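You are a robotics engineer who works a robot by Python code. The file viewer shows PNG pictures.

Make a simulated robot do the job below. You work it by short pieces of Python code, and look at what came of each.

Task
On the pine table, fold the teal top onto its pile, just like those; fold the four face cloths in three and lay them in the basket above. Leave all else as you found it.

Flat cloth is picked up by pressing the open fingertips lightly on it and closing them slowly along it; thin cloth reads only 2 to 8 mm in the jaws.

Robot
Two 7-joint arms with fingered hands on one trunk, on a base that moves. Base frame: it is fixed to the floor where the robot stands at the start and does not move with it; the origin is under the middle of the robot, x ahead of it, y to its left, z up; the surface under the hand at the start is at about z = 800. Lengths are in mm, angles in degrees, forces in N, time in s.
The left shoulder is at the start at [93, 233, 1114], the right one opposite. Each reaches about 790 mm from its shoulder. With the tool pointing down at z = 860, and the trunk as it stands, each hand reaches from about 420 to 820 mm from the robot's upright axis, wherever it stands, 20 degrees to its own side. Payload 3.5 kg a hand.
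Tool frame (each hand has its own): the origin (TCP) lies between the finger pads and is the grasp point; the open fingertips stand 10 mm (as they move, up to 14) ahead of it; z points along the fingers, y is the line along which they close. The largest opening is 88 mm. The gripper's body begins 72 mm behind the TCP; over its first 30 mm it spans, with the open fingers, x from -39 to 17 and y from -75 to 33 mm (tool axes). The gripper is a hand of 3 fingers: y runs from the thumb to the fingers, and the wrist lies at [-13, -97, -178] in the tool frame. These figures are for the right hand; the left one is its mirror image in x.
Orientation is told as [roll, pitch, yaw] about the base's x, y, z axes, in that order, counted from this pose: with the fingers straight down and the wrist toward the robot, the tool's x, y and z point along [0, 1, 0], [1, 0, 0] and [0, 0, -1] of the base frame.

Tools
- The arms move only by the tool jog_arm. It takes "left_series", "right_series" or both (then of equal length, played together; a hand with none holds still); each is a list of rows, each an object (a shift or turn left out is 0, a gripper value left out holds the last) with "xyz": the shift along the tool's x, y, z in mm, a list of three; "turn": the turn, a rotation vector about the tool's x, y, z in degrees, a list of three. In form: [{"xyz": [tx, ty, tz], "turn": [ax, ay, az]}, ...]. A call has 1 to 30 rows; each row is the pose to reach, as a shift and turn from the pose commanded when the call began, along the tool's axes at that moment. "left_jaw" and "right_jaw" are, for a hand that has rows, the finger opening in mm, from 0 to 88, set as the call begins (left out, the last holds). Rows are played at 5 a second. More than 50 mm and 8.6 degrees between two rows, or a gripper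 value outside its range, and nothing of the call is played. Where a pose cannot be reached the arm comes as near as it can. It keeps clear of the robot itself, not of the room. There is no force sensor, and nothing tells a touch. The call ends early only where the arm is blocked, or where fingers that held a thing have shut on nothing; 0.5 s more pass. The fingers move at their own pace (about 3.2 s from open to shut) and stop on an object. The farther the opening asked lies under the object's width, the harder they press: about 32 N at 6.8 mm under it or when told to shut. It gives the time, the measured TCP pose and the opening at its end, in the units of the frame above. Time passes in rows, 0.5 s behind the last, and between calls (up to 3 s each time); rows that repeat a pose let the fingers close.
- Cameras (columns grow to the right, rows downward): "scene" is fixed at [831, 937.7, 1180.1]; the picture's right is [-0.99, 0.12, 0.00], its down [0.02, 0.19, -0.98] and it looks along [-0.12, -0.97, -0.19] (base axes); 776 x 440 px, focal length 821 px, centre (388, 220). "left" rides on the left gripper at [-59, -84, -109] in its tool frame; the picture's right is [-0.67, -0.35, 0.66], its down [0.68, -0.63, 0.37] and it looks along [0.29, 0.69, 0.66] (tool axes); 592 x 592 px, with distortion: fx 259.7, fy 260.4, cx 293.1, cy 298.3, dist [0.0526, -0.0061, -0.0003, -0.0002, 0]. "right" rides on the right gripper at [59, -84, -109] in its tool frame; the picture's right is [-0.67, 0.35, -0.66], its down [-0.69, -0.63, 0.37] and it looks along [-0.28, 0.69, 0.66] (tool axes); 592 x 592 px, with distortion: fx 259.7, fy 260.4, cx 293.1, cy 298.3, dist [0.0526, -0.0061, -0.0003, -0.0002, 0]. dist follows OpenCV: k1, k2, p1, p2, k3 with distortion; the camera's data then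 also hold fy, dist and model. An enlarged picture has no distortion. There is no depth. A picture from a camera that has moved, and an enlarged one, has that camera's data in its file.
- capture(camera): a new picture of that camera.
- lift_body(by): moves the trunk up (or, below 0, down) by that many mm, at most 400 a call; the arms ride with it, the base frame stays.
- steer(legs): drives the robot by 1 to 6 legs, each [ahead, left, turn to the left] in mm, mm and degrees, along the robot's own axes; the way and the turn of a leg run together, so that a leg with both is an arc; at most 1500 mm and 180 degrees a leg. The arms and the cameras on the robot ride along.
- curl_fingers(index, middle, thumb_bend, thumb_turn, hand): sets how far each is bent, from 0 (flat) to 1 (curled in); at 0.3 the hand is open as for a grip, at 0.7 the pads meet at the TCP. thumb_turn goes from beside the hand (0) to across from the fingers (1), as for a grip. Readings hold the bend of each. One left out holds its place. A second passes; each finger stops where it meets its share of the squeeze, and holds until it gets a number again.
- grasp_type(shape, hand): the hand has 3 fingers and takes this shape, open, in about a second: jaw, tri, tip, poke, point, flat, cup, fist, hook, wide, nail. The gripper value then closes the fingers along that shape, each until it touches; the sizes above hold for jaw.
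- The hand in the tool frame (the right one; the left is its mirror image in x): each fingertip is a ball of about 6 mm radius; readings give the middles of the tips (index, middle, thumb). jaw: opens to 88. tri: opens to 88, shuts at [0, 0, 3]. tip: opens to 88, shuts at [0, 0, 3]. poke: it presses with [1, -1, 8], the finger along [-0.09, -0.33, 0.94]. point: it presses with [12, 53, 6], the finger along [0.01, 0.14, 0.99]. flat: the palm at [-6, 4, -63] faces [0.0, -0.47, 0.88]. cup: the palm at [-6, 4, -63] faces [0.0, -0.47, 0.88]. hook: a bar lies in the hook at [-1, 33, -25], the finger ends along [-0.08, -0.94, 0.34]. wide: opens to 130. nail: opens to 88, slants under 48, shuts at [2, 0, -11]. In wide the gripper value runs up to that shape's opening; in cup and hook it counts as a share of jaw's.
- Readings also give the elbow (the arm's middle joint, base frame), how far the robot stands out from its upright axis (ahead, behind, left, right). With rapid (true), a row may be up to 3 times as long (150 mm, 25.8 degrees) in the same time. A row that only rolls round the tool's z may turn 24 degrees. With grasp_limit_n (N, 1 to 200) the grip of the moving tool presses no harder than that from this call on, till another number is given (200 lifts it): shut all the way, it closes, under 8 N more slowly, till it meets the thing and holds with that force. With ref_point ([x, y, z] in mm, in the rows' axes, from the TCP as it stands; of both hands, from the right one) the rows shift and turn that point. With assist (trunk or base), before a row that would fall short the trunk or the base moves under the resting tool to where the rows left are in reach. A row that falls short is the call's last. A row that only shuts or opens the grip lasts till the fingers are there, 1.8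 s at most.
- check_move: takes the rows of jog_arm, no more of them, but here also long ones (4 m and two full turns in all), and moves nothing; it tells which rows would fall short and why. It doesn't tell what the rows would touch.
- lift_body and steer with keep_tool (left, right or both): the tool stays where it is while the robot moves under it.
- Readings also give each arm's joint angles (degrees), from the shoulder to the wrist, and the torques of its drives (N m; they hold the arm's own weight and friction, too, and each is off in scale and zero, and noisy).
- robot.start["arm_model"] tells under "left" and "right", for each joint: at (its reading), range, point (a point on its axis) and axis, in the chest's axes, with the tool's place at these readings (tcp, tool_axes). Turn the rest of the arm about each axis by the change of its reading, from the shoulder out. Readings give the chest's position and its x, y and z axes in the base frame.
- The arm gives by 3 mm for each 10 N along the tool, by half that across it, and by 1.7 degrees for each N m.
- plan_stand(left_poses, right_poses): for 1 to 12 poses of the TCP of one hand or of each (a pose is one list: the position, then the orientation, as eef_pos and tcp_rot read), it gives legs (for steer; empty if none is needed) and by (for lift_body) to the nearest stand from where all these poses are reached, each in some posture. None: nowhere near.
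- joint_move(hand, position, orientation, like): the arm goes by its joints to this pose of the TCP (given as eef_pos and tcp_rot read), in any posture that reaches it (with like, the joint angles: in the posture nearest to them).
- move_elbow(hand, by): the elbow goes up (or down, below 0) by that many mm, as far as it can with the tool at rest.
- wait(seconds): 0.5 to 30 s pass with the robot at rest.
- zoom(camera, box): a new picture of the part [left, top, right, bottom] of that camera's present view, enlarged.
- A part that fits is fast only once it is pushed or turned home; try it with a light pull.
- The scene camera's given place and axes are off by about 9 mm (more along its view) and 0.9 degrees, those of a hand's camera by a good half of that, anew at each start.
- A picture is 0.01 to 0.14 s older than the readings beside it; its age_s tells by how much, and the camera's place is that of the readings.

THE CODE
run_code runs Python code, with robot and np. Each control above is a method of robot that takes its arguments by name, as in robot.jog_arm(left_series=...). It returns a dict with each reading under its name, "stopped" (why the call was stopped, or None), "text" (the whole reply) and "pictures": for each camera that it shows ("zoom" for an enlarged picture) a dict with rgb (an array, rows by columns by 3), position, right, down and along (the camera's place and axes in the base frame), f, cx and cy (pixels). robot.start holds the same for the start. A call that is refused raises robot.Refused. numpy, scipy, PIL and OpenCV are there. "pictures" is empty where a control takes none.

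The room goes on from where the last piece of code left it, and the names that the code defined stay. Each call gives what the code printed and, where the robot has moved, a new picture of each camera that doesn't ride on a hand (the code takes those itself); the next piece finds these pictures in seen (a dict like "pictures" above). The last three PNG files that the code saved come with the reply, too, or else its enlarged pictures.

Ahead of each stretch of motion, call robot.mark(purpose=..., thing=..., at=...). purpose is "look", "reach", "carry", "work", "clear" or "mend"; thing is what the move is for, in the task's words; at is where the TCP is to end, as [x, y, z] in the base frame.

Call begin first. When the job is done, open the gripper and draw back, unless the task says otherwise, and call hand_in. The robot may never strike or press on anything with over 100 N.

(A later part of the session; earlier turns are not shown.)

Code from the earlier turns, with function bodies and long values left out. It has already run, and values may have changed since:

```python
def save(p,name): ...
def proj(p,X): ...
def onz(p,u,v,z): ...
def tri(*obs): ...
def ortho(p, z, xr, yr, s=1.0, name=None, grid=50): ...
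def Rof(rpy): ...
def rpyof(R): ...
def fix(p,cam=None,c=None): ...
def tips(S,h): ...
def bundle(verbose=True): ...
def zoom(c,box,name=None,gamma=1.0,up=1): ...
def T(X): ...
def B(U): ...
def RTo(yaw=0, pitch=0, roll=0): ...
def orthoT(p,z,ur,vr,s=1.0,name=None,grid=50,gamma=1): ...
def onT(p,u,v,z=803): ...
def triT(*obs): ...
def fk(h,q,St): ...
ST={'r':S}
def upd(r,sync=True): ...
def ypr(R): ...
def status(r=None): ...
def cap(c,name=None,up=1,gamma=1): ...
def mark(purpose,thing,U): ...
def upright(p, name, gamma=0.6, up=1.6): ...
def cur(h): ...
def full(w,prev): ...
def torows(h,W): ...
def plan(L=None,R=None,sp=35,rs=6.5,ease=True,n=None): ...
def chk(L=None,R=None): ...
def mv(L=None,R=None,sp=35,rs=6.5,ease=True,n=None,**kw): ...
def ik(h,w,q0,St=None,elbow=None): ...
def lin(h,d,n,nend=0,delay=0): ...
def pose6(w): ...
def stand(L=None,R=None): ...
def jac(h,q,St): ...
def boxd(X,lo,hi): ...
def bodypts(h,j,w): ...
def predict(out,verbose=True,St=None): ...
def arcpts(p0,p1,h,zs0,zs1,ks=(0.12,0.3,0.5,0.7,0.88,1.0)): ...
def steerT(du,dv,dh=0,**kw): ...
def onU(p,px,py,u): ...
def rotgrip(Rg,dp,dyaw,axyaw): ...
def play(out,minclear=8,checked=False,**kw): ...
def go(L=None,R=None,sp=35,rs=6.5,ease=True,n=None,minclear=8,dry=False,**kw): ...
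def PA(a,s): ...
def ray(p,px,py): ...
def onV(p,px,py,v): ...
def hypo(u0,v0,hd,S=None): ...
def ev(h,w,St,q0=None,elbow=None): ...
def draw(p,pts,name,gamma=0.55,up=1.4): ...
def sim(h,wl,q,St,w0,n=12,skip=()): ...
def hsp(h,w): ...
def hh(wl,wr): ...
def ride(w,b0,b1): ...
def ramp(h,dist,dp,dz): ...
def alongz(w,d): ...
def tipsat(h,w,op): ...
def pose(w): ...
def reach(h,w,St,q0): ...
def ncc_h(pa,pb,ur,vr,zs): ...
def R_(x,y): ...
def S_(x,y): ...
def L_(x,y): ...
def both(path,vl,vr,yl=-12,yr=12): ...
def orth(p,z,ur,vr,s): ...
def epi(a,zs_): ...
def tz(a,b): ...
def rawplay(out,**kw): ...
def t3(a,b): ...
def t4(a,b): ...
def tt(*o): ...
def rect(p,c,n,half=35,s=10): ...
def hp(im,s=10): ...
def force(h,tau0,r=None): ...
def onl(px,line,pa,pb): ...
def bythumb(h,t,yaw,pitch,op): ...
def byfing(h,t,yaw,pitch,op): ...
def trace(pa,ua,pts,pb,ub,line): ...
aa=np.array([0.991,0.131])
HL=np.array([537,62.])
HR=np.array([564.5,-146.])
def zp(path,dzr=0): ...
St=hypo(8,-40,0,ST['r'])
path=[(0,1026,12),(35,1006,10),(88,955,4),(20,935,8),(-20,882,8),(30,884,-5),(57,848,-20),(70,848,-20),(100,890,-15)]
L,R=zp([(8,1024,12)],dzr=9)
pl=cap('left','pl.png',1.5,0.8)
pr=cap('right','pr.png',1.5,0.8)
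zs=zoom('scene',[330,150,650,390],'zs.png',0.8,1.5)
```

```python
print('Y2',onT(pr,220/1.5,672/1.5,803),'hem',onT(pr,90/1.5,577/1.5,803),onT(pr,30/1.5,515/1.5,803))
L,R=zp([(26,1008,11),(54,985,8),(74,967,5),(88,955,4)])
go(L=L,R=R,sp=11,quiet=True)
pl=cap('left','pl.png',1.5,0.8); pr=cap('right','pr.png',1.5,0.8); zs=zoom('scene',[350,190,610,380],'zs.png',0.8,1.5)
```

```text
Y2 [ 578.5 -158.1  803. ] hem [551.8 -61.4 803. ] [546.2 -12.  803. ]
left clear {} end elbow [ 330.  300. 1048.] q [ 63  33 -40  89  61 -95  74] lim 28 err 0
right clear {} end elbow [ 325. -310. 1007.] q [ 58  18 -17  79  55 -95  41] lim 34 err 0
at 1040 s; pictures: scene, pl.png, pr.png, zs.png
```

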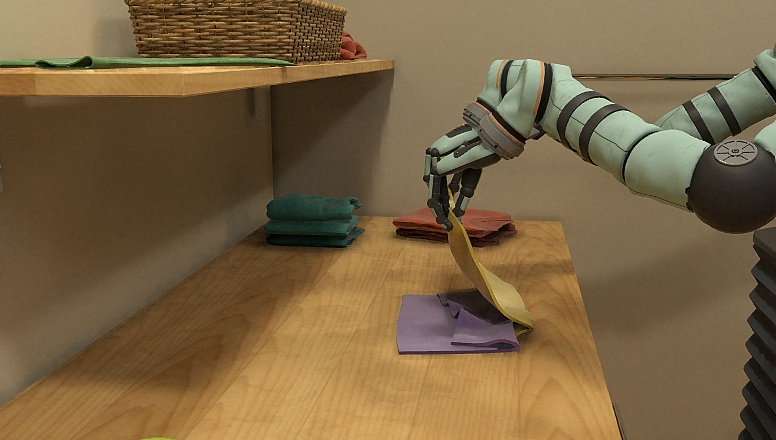

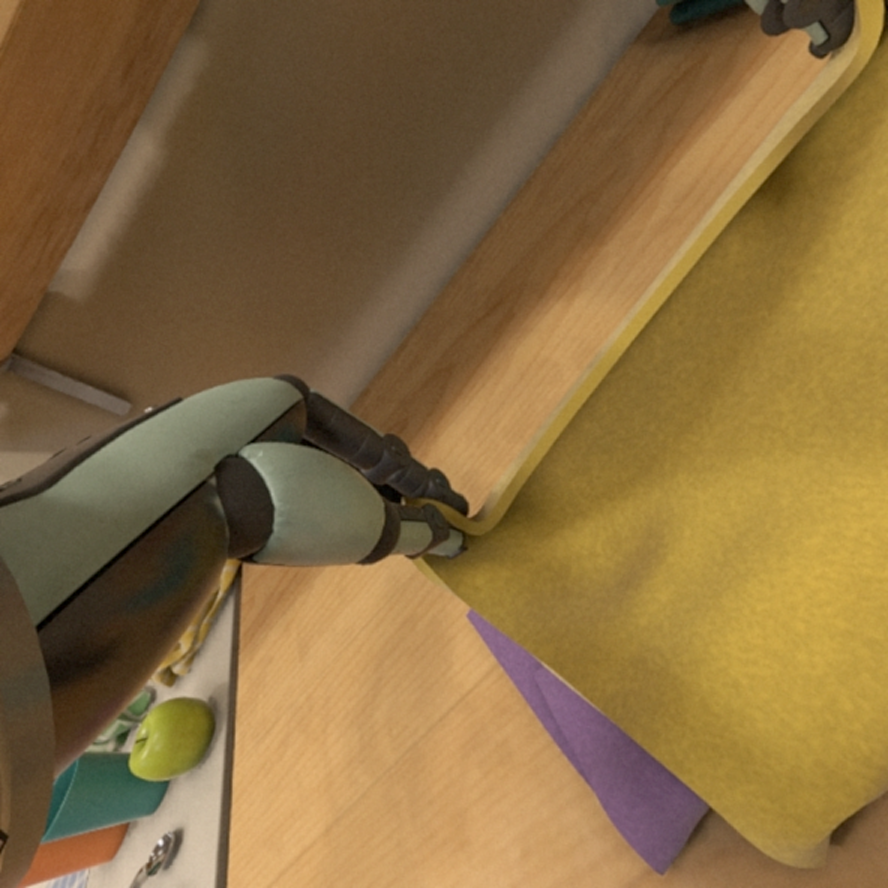

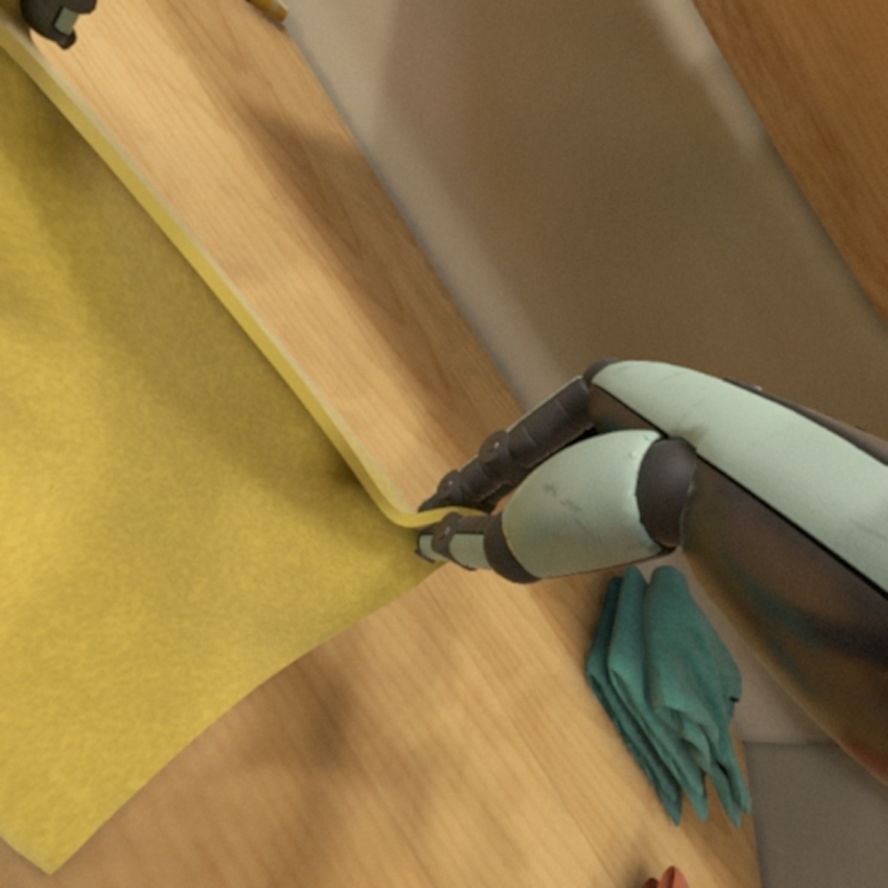

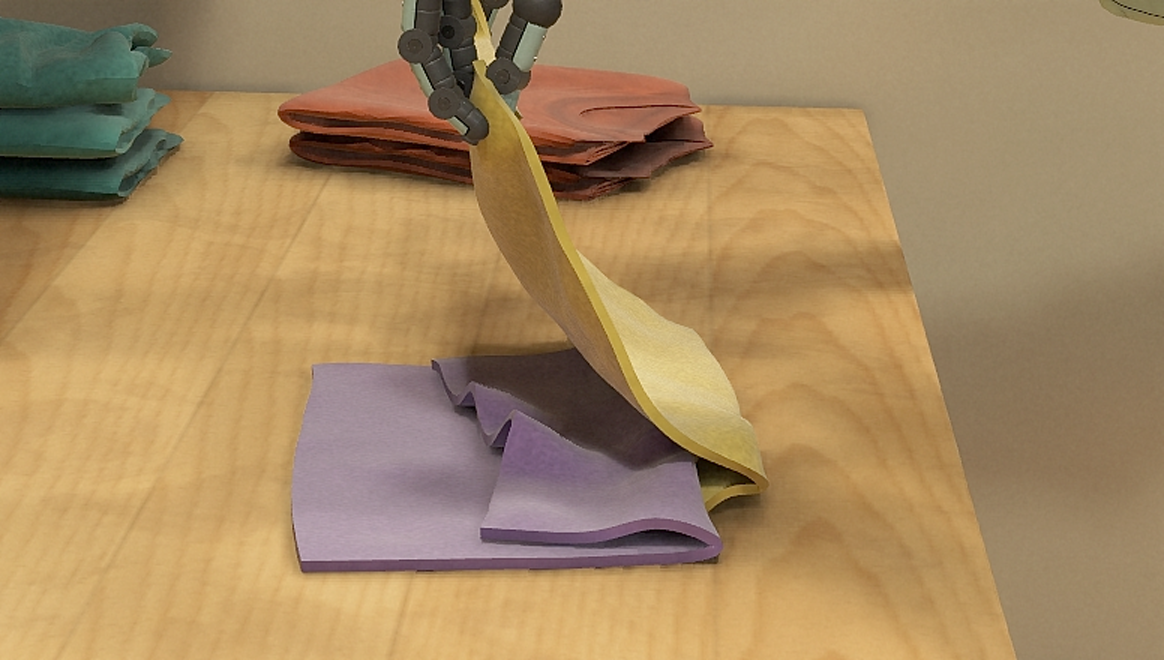

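```python
print([onV(zs,x/1.5,y/1.5,80) for x,y in [(707,505),(735,490),(765,485),(735,466),(700,450),(655,415),(625,360),(600,305),(570,250),(545,195),(518,120)]])
print('Y2',onT(pr,51/1.5,873/1.5,804),'kink',tt((pl,822,866),(zs,766,487)))
print('purple',[onV(zs,x/1.5,y/1.5,v) for x,y,v in [(721,547,128),(697,470,70),(690,462,55)]])
z1=zoom('left',[430,470,592,592],'z1.png',0.7,1.2)
z3=zoom('scene',[470,280,560,360],'z3.png',0.6,1.3)
```

```text
[array([536.1,  80. , 805.4]), array([525.8,  80. , 812. ]), array([514.5,  80. , 814.6]), array([526.1,  80. , 821.6]), array([539.5,  80. , 827.3]), array([557. ,  80. , 840.4]), array([569. ,  80. , 861.8]), array([579. ,  80. , 883.1]), array([590.9,  80. , 904.3]), array([600.9,  80. , 925.4]), array([611.6,  80. , 954.1])]
Y2 [ 539.7 -161.8  804. ] kink (array([512.5,  72.1, 811.2]), array([1.3, 1.3]))
purple [array([531.2, 128. , 806.3]), array([540.3,  70. , 815.8]), array([543. ,  55. , 813.9])]
at 1040 s; pictures: z1.png, z3.png
```

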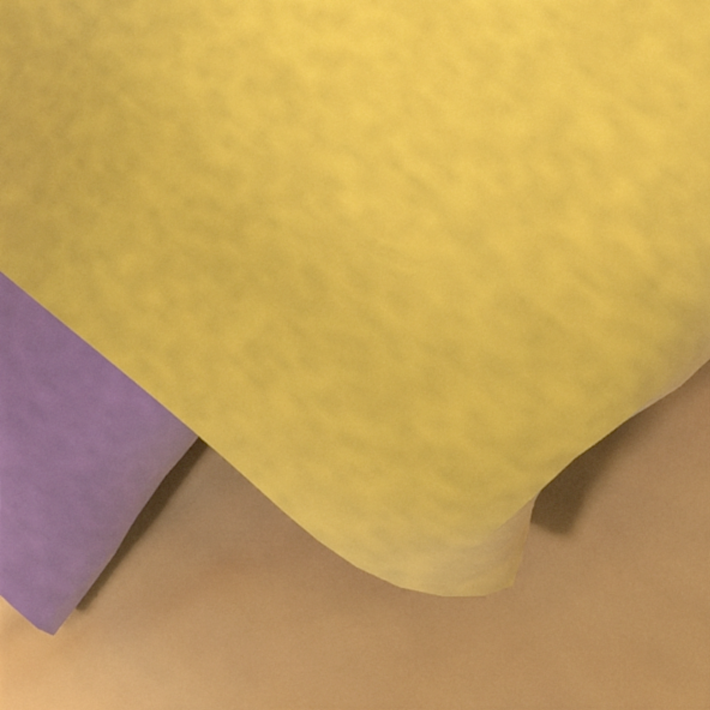

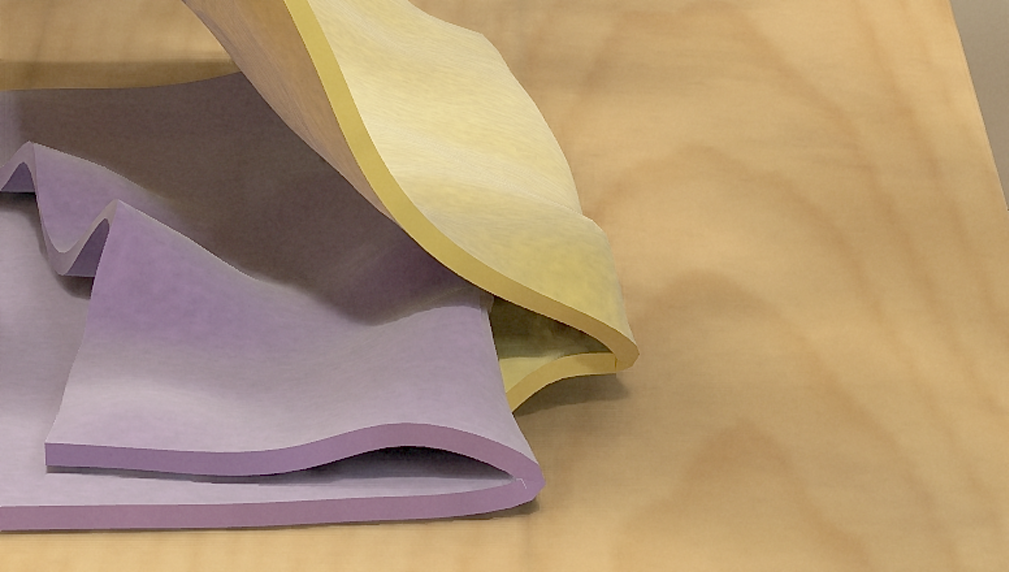

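```python
def zq(pl_,pr_):
    return [(*(HL+s*aa),z,-5,p,0) for s,z,p in pl_],[(*(HR+s*aa),z,19,p,0) for s,z,p in pr_]
L,R=zq([(100,985,4),(126,973,2),(140,950,2)],[(90,968,4),(108,958,2),(120,942,2)])
print([round(np.linalg.norm(np.array(a[:3])-b[:3])) for a,b in zip(L,R)])
go(L=L,R=R,sp=10,quiet=True)
pl=cap('left','pl.png',1.5,0.8); pr=cap('right','pr.png',1.5,0.8); zs=zoom('scene',[350,190,610,380],'zs.png',0.8,1.5)
```

```text
[211, 211, 211]
left clear {} end elbow [ 348.  270. 1067.] q [ 69  29 -40  71  61 -87  63] lim 52 err 0
right clear {} end elbow [ 342. -293. 1031.] q [ 64  17 -18  65  53 -88  35] lim 39 err 0
at 1043 s; pictures: scene, pl.png, pr.png, zs.png
```

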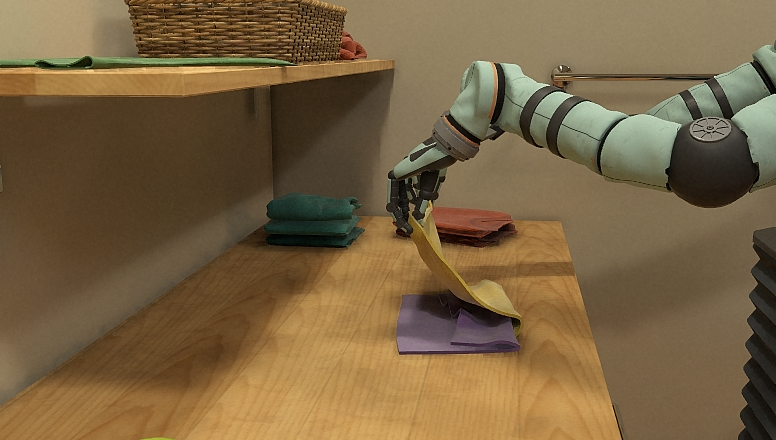

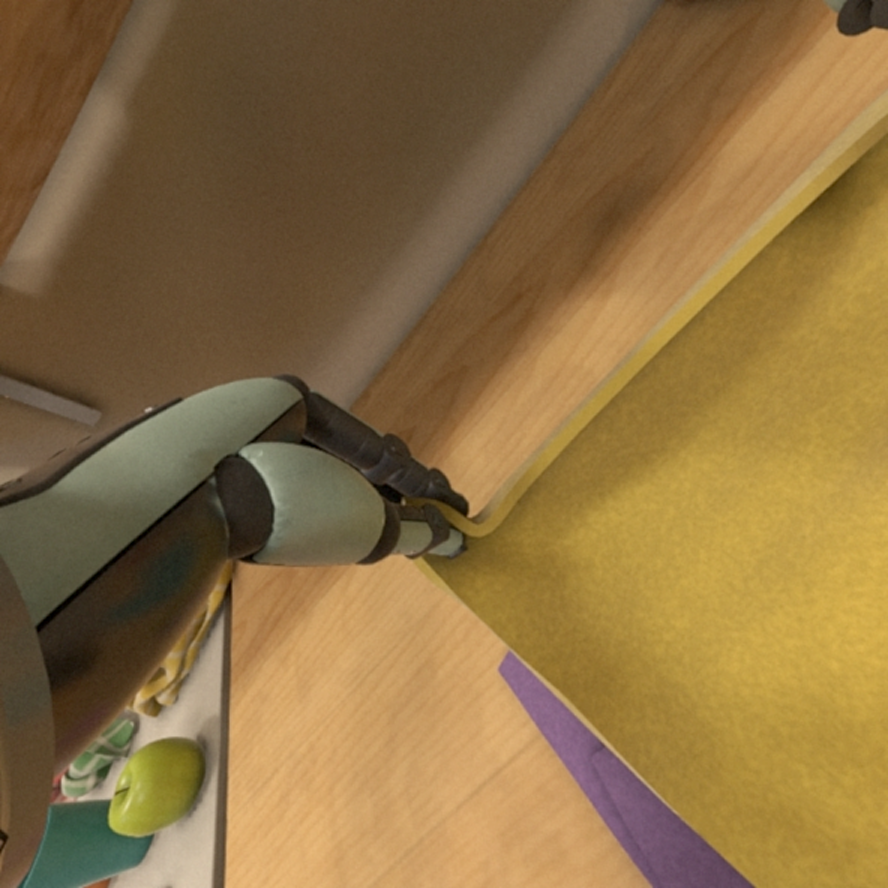

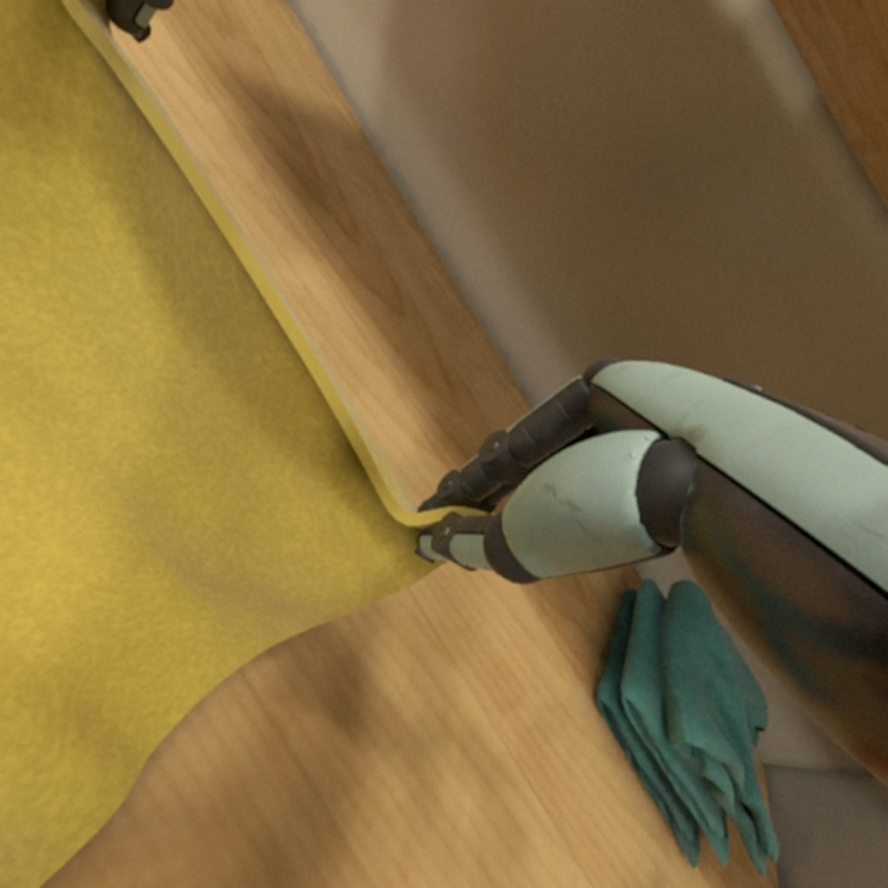

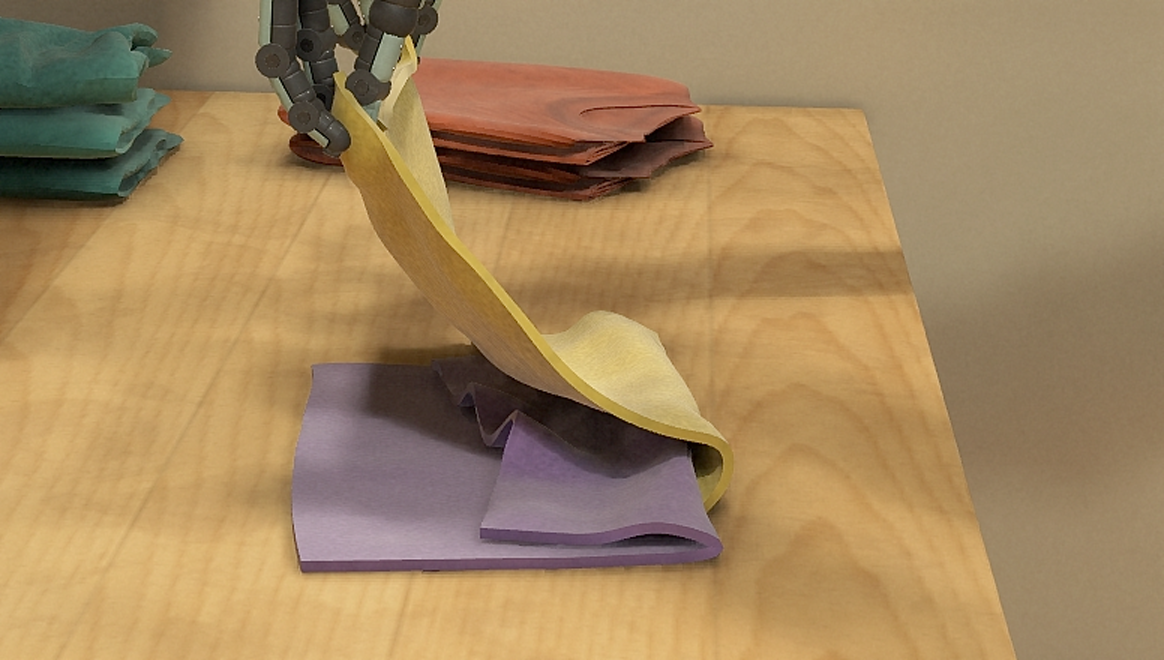

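```python
print([onV(zs,x/1.5,y/1.5,80) for x,y in [(707,507),(730,465),(715,440),(670,428),(610,402),(555,358),(500,292),(445,230),(385,140)]])
print([onV(zs,x/1.5,y/1.5,-155) for x,y in [(657,335),(630,320),(600,311),(575,327),(545,337),(452,228),(418,100)]])
print([onV(pr,x/1.5,y/1.5,-155) for x,y in [(45,886),(110,820),(140,780),(165,740),(215,690),(280,643),(380,600)]])
z3=zoom('scene',[430,250,540,330],'z3.png',0.7,1.3)
```

```text
[array([536.1,  80. , 804.5]), array([527.9,  80. , 821.9]), array([534. ,  80. , 831.6]), array([551.1,  80. , 835.6]), array([574.2,  80. , 844.8]), array([595.6,  80. , 861.3]), array([617.2,  80. , 886.6]), array([638.6,  80. , 910.2]), array([662. ,  80. , 944.6])]
[array([ 558.5, -155. ,  804.3]), array([ 571.1, -155. ,  811. ]), array([ 585.1, -155. ,  814.7]), array([ 596.6, -155. ,  806.4]), array([ 610.4, -155. ,  800.9]), array([ 654.8, -155. ,  851.8]), array([ 671.5, -155. ,  912.2])]
[array([ 566.3, -155. ,  819. ]), array([ 583.9, -155. ,  813.5]), array([ 595.8, -155. ,  798. ]), array([ 610.9, -155. ,  769.7]), array([ 639.3, -155. ,  756.5]), array([ 671.9, -155. ,  778.5]), array([ 691.9, -155. ,  863.8])]
at 1043 s; pictures: z3.png
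```

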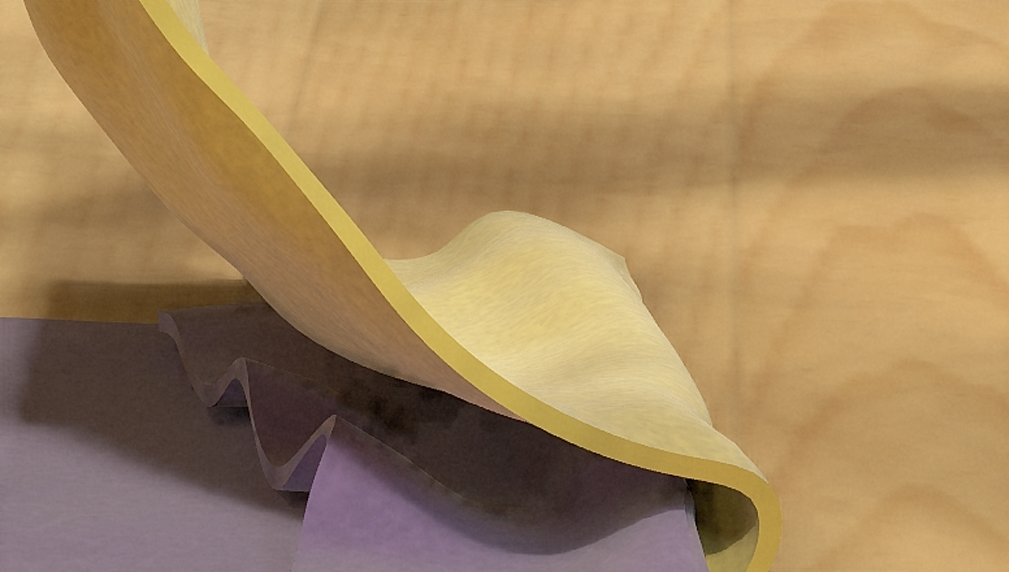

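```python
L,R=zq([(135,926,2),(112,924,3),(80,941,5),(42,947,7),(10,938,9)],[(125,925,2),(112,922,3),(84,937,5),(48,942,7),(16,932,9)])
go(L=L,R=R,sp=12,quiet=True)
pl=cap('left','pl.png',1.5,0.8); pr=cap('right','pr.png',1.5,0.8); zs=zoom('scene',[370,200,610,380],'zs.png',0.8,1.5)
```

```text
left clear {} end elbow [ 295.  326. 1007.] q [  52   36  -41  111   55 -104   88] lim 32 err 0
right clear {} end elbow [ 268. -343.  948.] q [ 42  20 -18 103  51 -98  47] lim 39 err 0
at 1047 s; pictures: scene, pl.png, pr.png, zs.png
```

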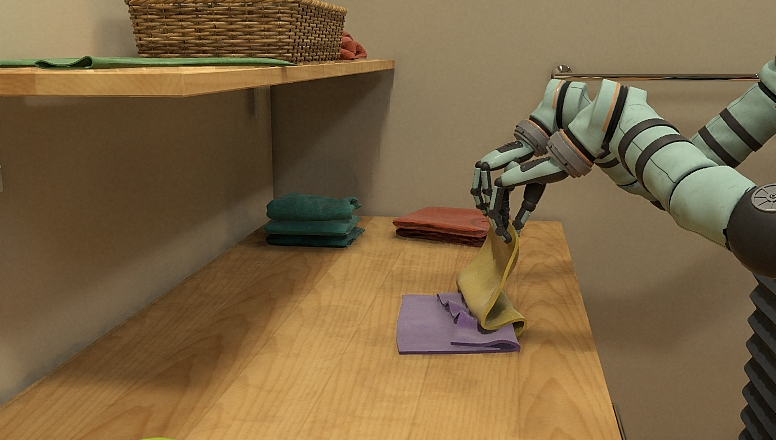

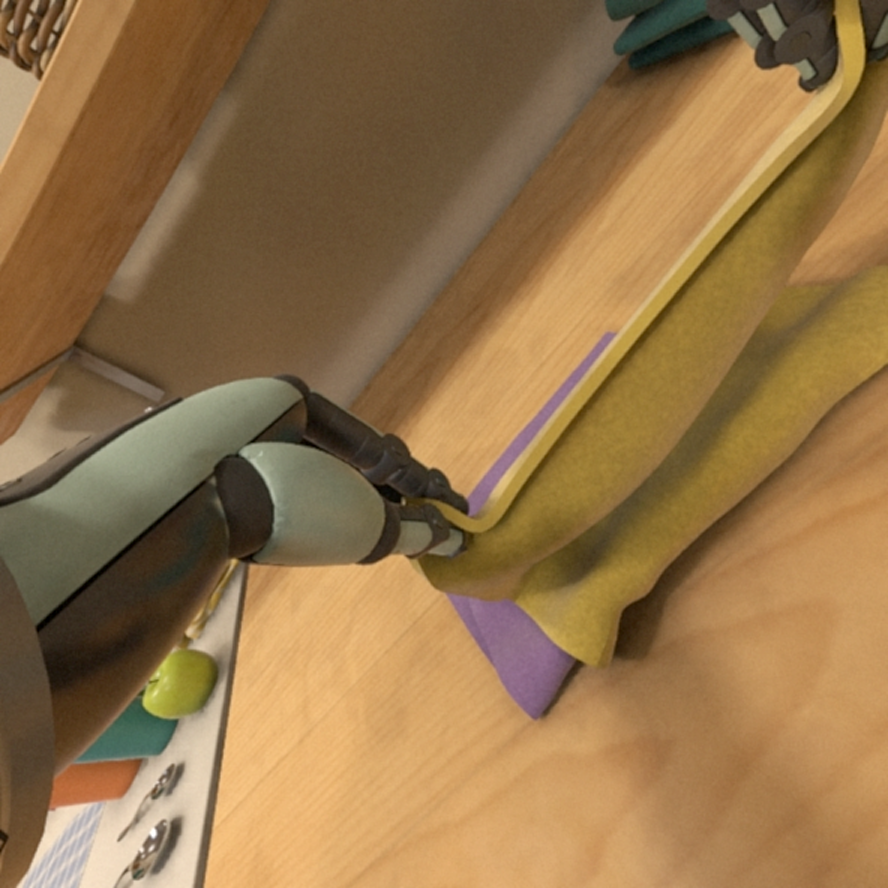

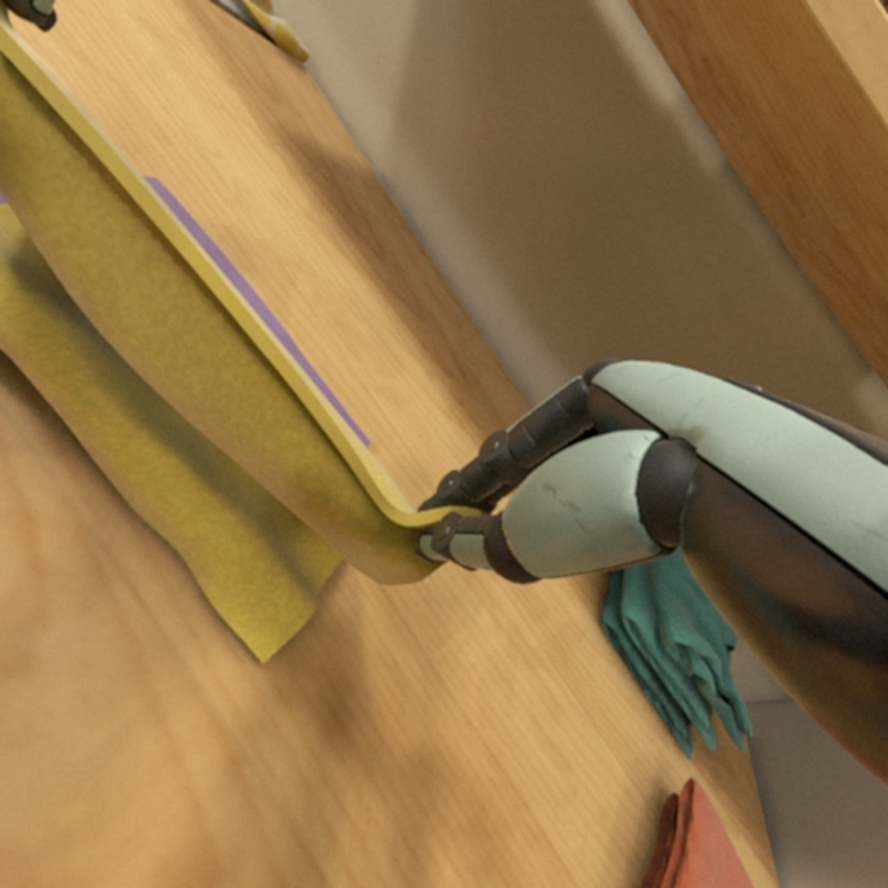

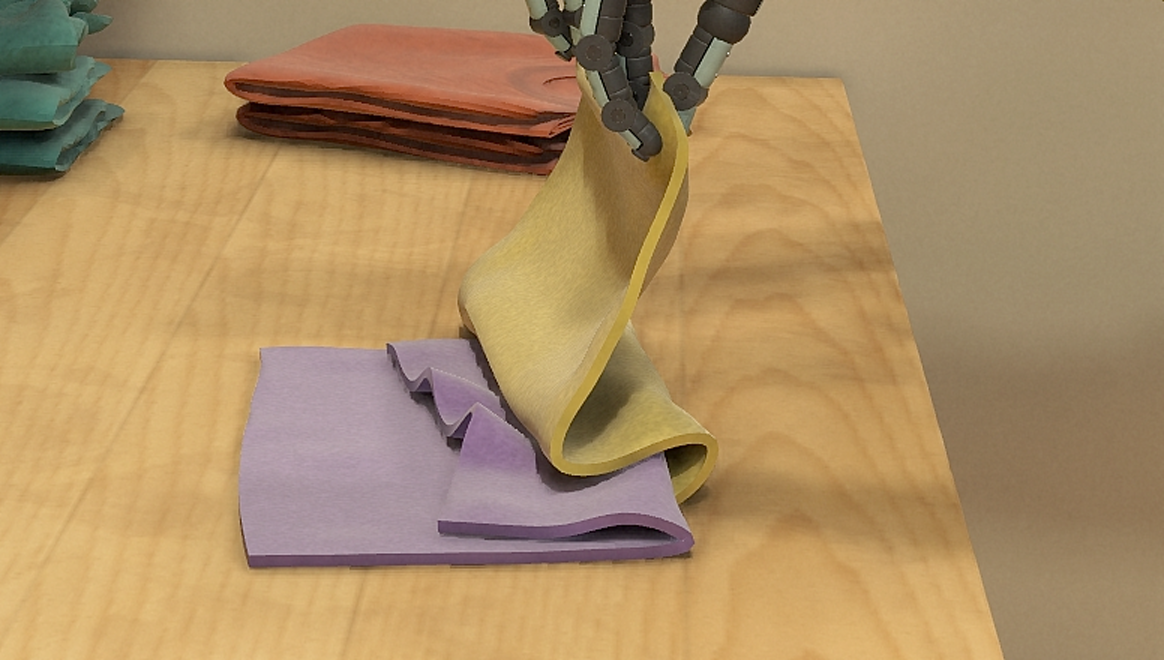

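```python
L,R=zq([(-18,922,10),(-40,902,10),(-51,884,8)],[(-6,917,10),(-24,898,10),(-32,880,8)])
go(L=L,R=R,sp=11,quiet=True)
pl=cap('left','pl.png',1.5,0.8); pr=cap('right','pr.png',1.5,0.8); zs=zoom('scene',[410,230,610,370],'zs.png',0.8,1.5)
```

```text
left clear {} end elbow [258. 334. 972.] q [  43   36  -47  119   47 -106   94] lim 24 err 0
right clear {} end elbow [ 218. -358.  916.] q [ 31  21 -21 110  46 -94  47] lim 33 err 0
at 1049 s; pictures: scene, pl.png, pr.png, zs.png
```

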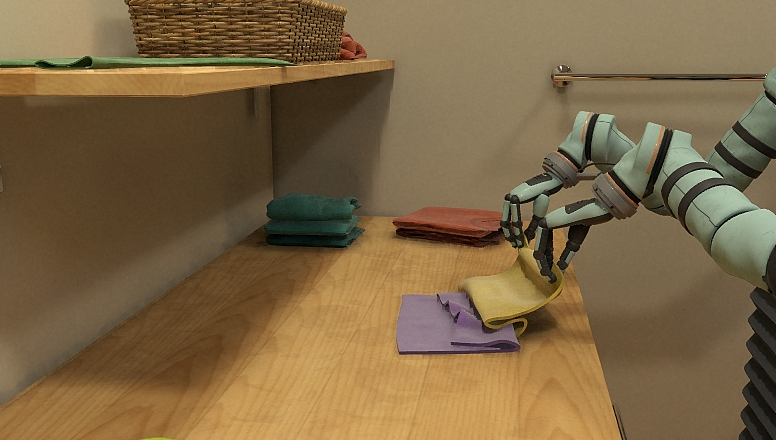

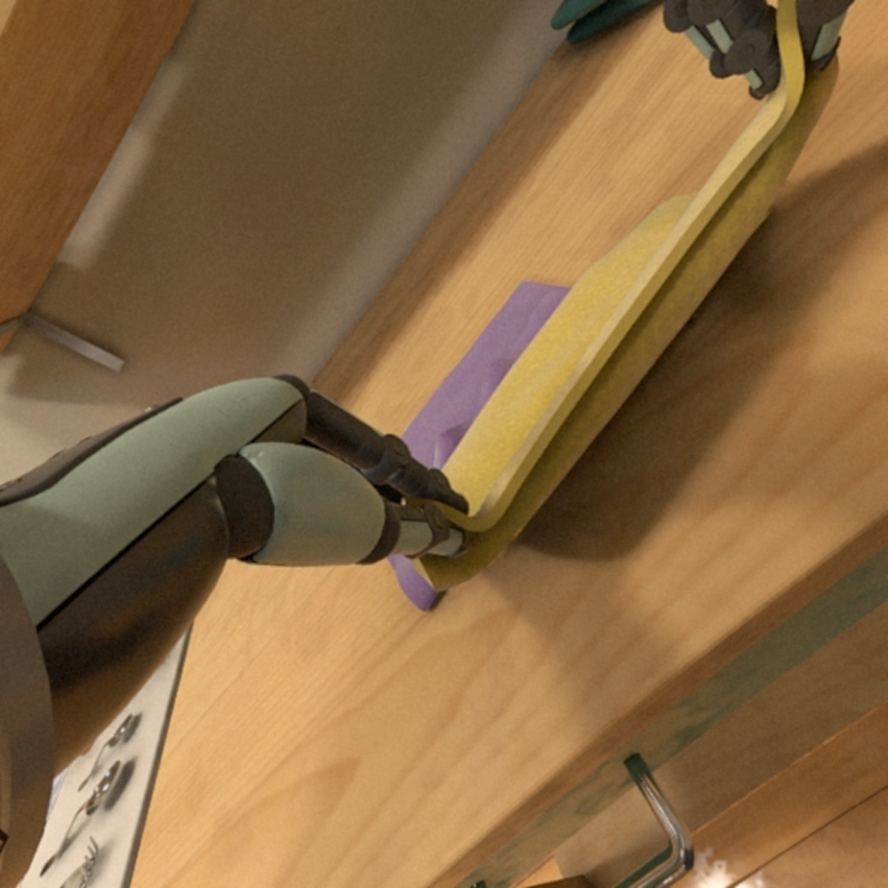

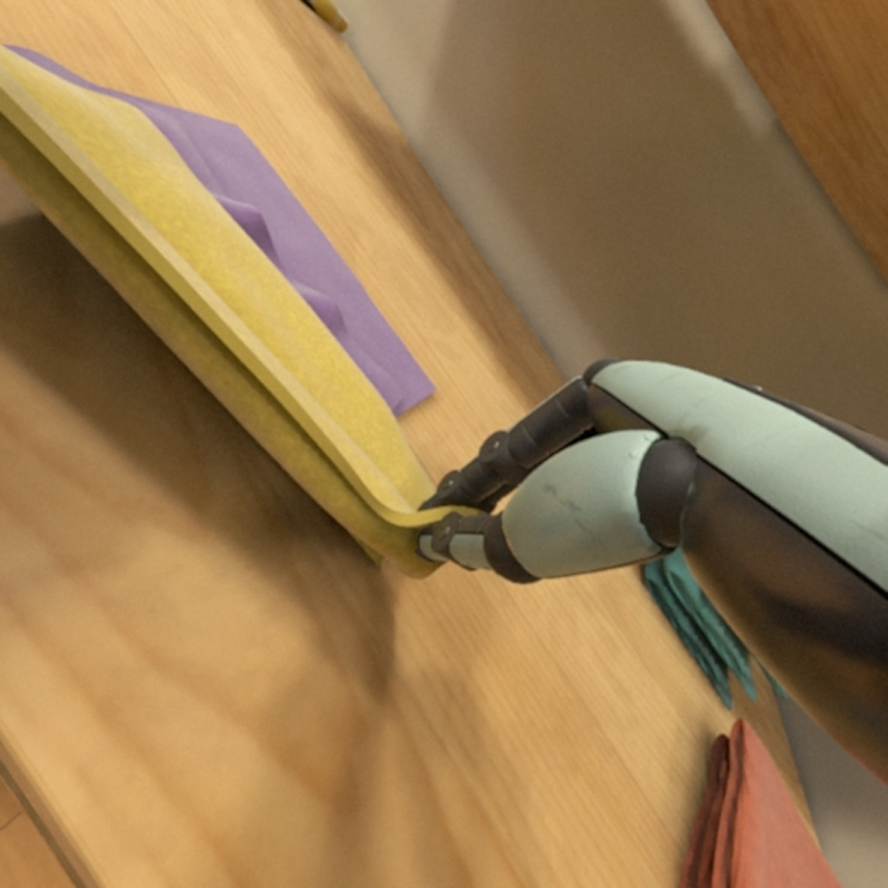

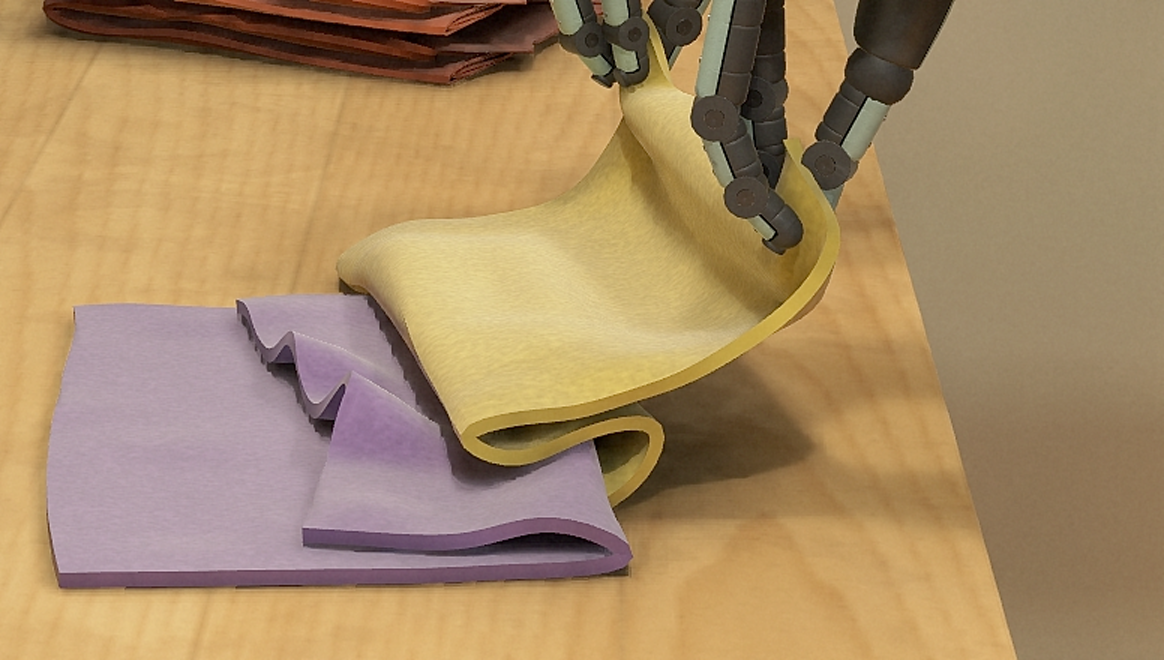

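```python
P=np.array([onV(zs,x/1.5,y/1.5,78) for x,y in [(612,503),(645,470),(658,432),(630,421),(575,438),(520,461),(485,455),(465,436),(520,419),(600,403),(680,380),(760,332),(815,277),(832,235),(815,190),(790,145)]])
print(np.c_[P,np.r_[0,np.cumsum(np.linalg.norm(np.diff(P,axis=0),axis=1))]].round())
P=np.array([onV(zs,x/1.5,y/1.5,-158) for x,y in [(338,268),(370,236),(410,221),(480,217),(560,195),(600,160),(624,118),(622,88)]])
print(np.c_[P,np.r_[0,np.cumsum(np.linalg.norm(np.diff(P,axis=0),axis=1))]].round())
print(cur('left').round(),cur('right').round())
```

```text
[[536.  78. 803.   0.]
 [527.  78. 813.  14.]
 [524.  78. 825.  26.]
 [531.  78. 827.  34.]
 [547.  78. 822.  50.]
 [562.  78. 814.  67.]
 [572.  78. 815.  77.]
 [578.  78. 820.  85.]
 [562.  78. 826. 102.]
 [540.  78. 832. 125.]
 [518.  78. 840. 148.]
 [496.  78. 855. 174.]
 [482.  78. 872. 196.]
 [478.  78. 884. 209.]
 [483.  78. 897. 223.]
 [490.  78. 910. 237.]]
[[ 629. -158.  800.    0.]
 [ 618. -158.  812.   16.]
 [ 604. -158.  817.   31.]
 [ 580. -158.  820.   55.]
 [ 553. -158.  829.   83.]
 [ 540. -158.  842.  102.]
 [ 533. -158.  857.  119.]
 [ 534. -158.  867.  129.]]
[486.  55. 884.  -5.   8.   0.] [ 533. -150.  880.   19.    8.   -0.]
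at 1049 s; pictures: none, as the robot has not moved
```

```python
L,R=zq([(-49,871,5),(-34,874,0),(-14,872,-7),(4,860,-14),(15,847,-20)],[(-29,866,5),(-10,871,0),(16,866,-7),(36,852,-14),(47,838,-20)])
print([round(np.linalg.norm(np.array(a[:3])-b[:3])) for a,b in zip(L,R)])
go(L=L,R=R,sp=10,rs=4,quiet=True)
pl=cap('left','pl.png',1.5,0.8); pr=cap('right','pr.png',1.5,0.8); zs=zoom('scene',[410,230,610,370],'zs.png',0.8,1.5)
```

```text
[211, 211, 212, 212, 212]
left clear {'table': 76} end elbow [ 317.  276. 1011.] q [  57   27  -42   81   76 -107   77] lim 25 err 0
right clear {'table': 67} end elbow [ 327. -280. 1006.] q [  59   13  -21   58   60 -102   40] lim 35 err 0
at 1052 s; pictures: scene, pl.png, pr.png, zs.png
```

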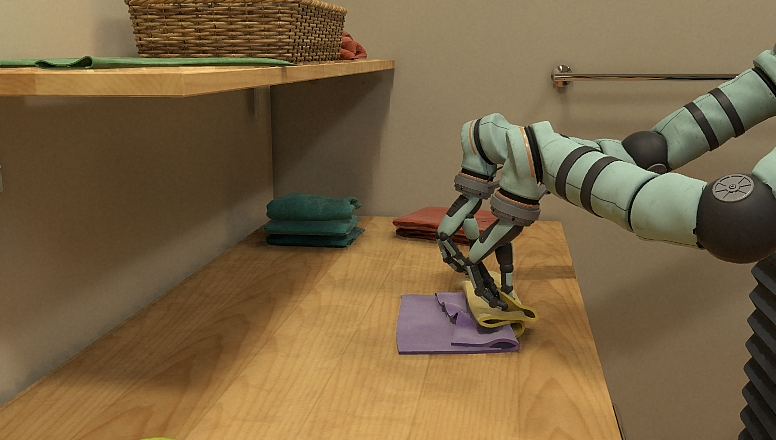

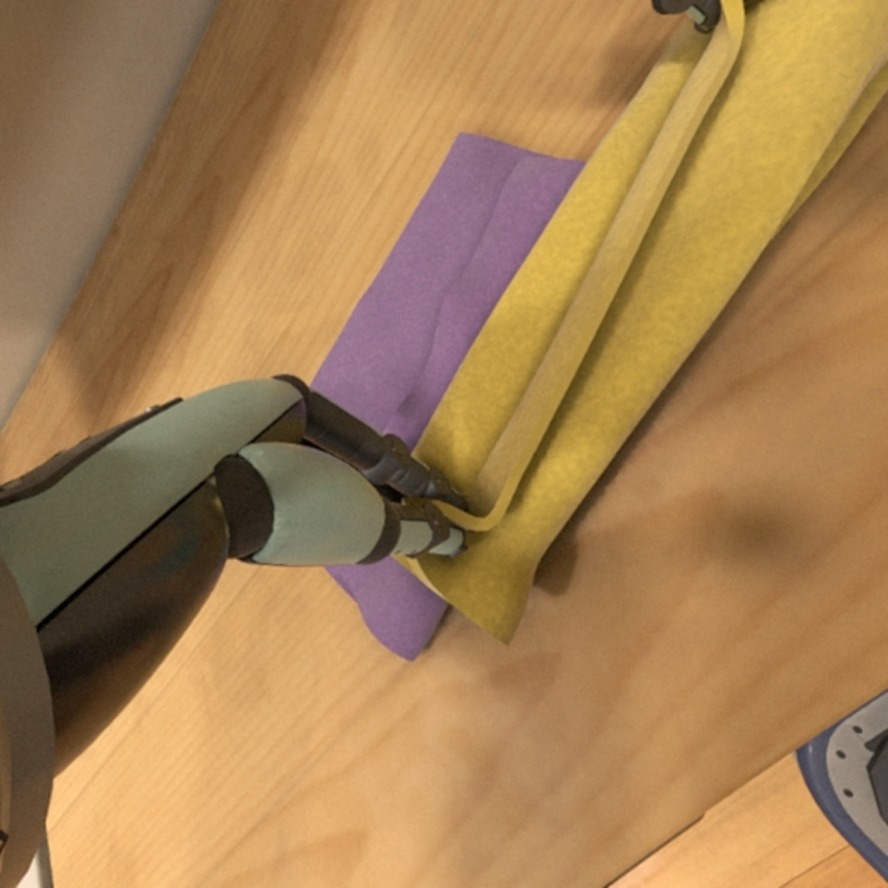

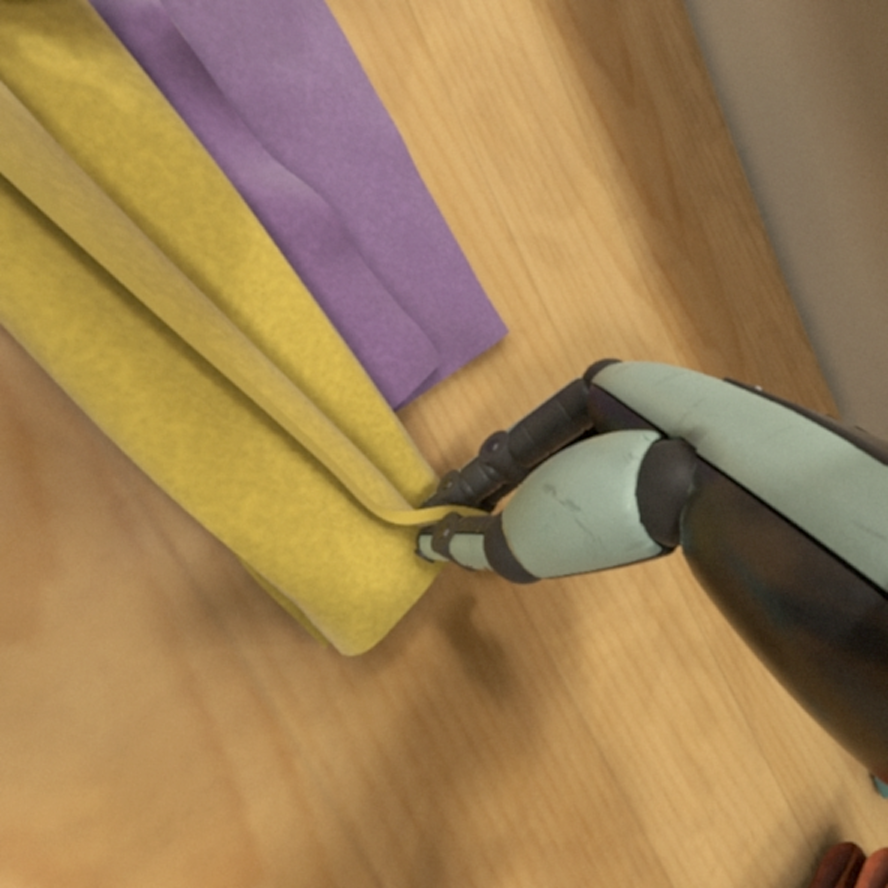

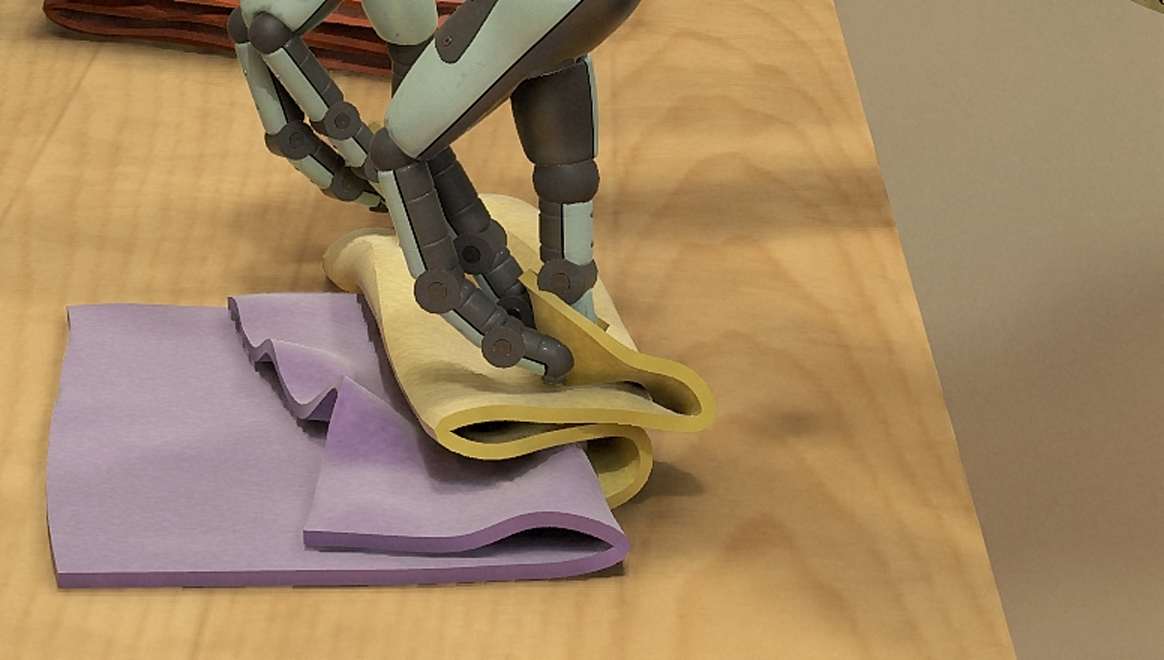

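```python
play({'left':lin('left',[12,-2,-1,0,-10],6,1),'right':lin('right',[8,5,-2,0,-10],6,1)},quiet=True,minclear=5)
pl=cap('left','pl.png',1.5,0.8); pr=cap('right','pr.png',1.5,0.8); zs=zoom('scene',[410,250,570,360],'zs.png',0.8,1.5)
```

```text
at 1054 s; pictures: scene, pl.png, pr.png, zs.png
```

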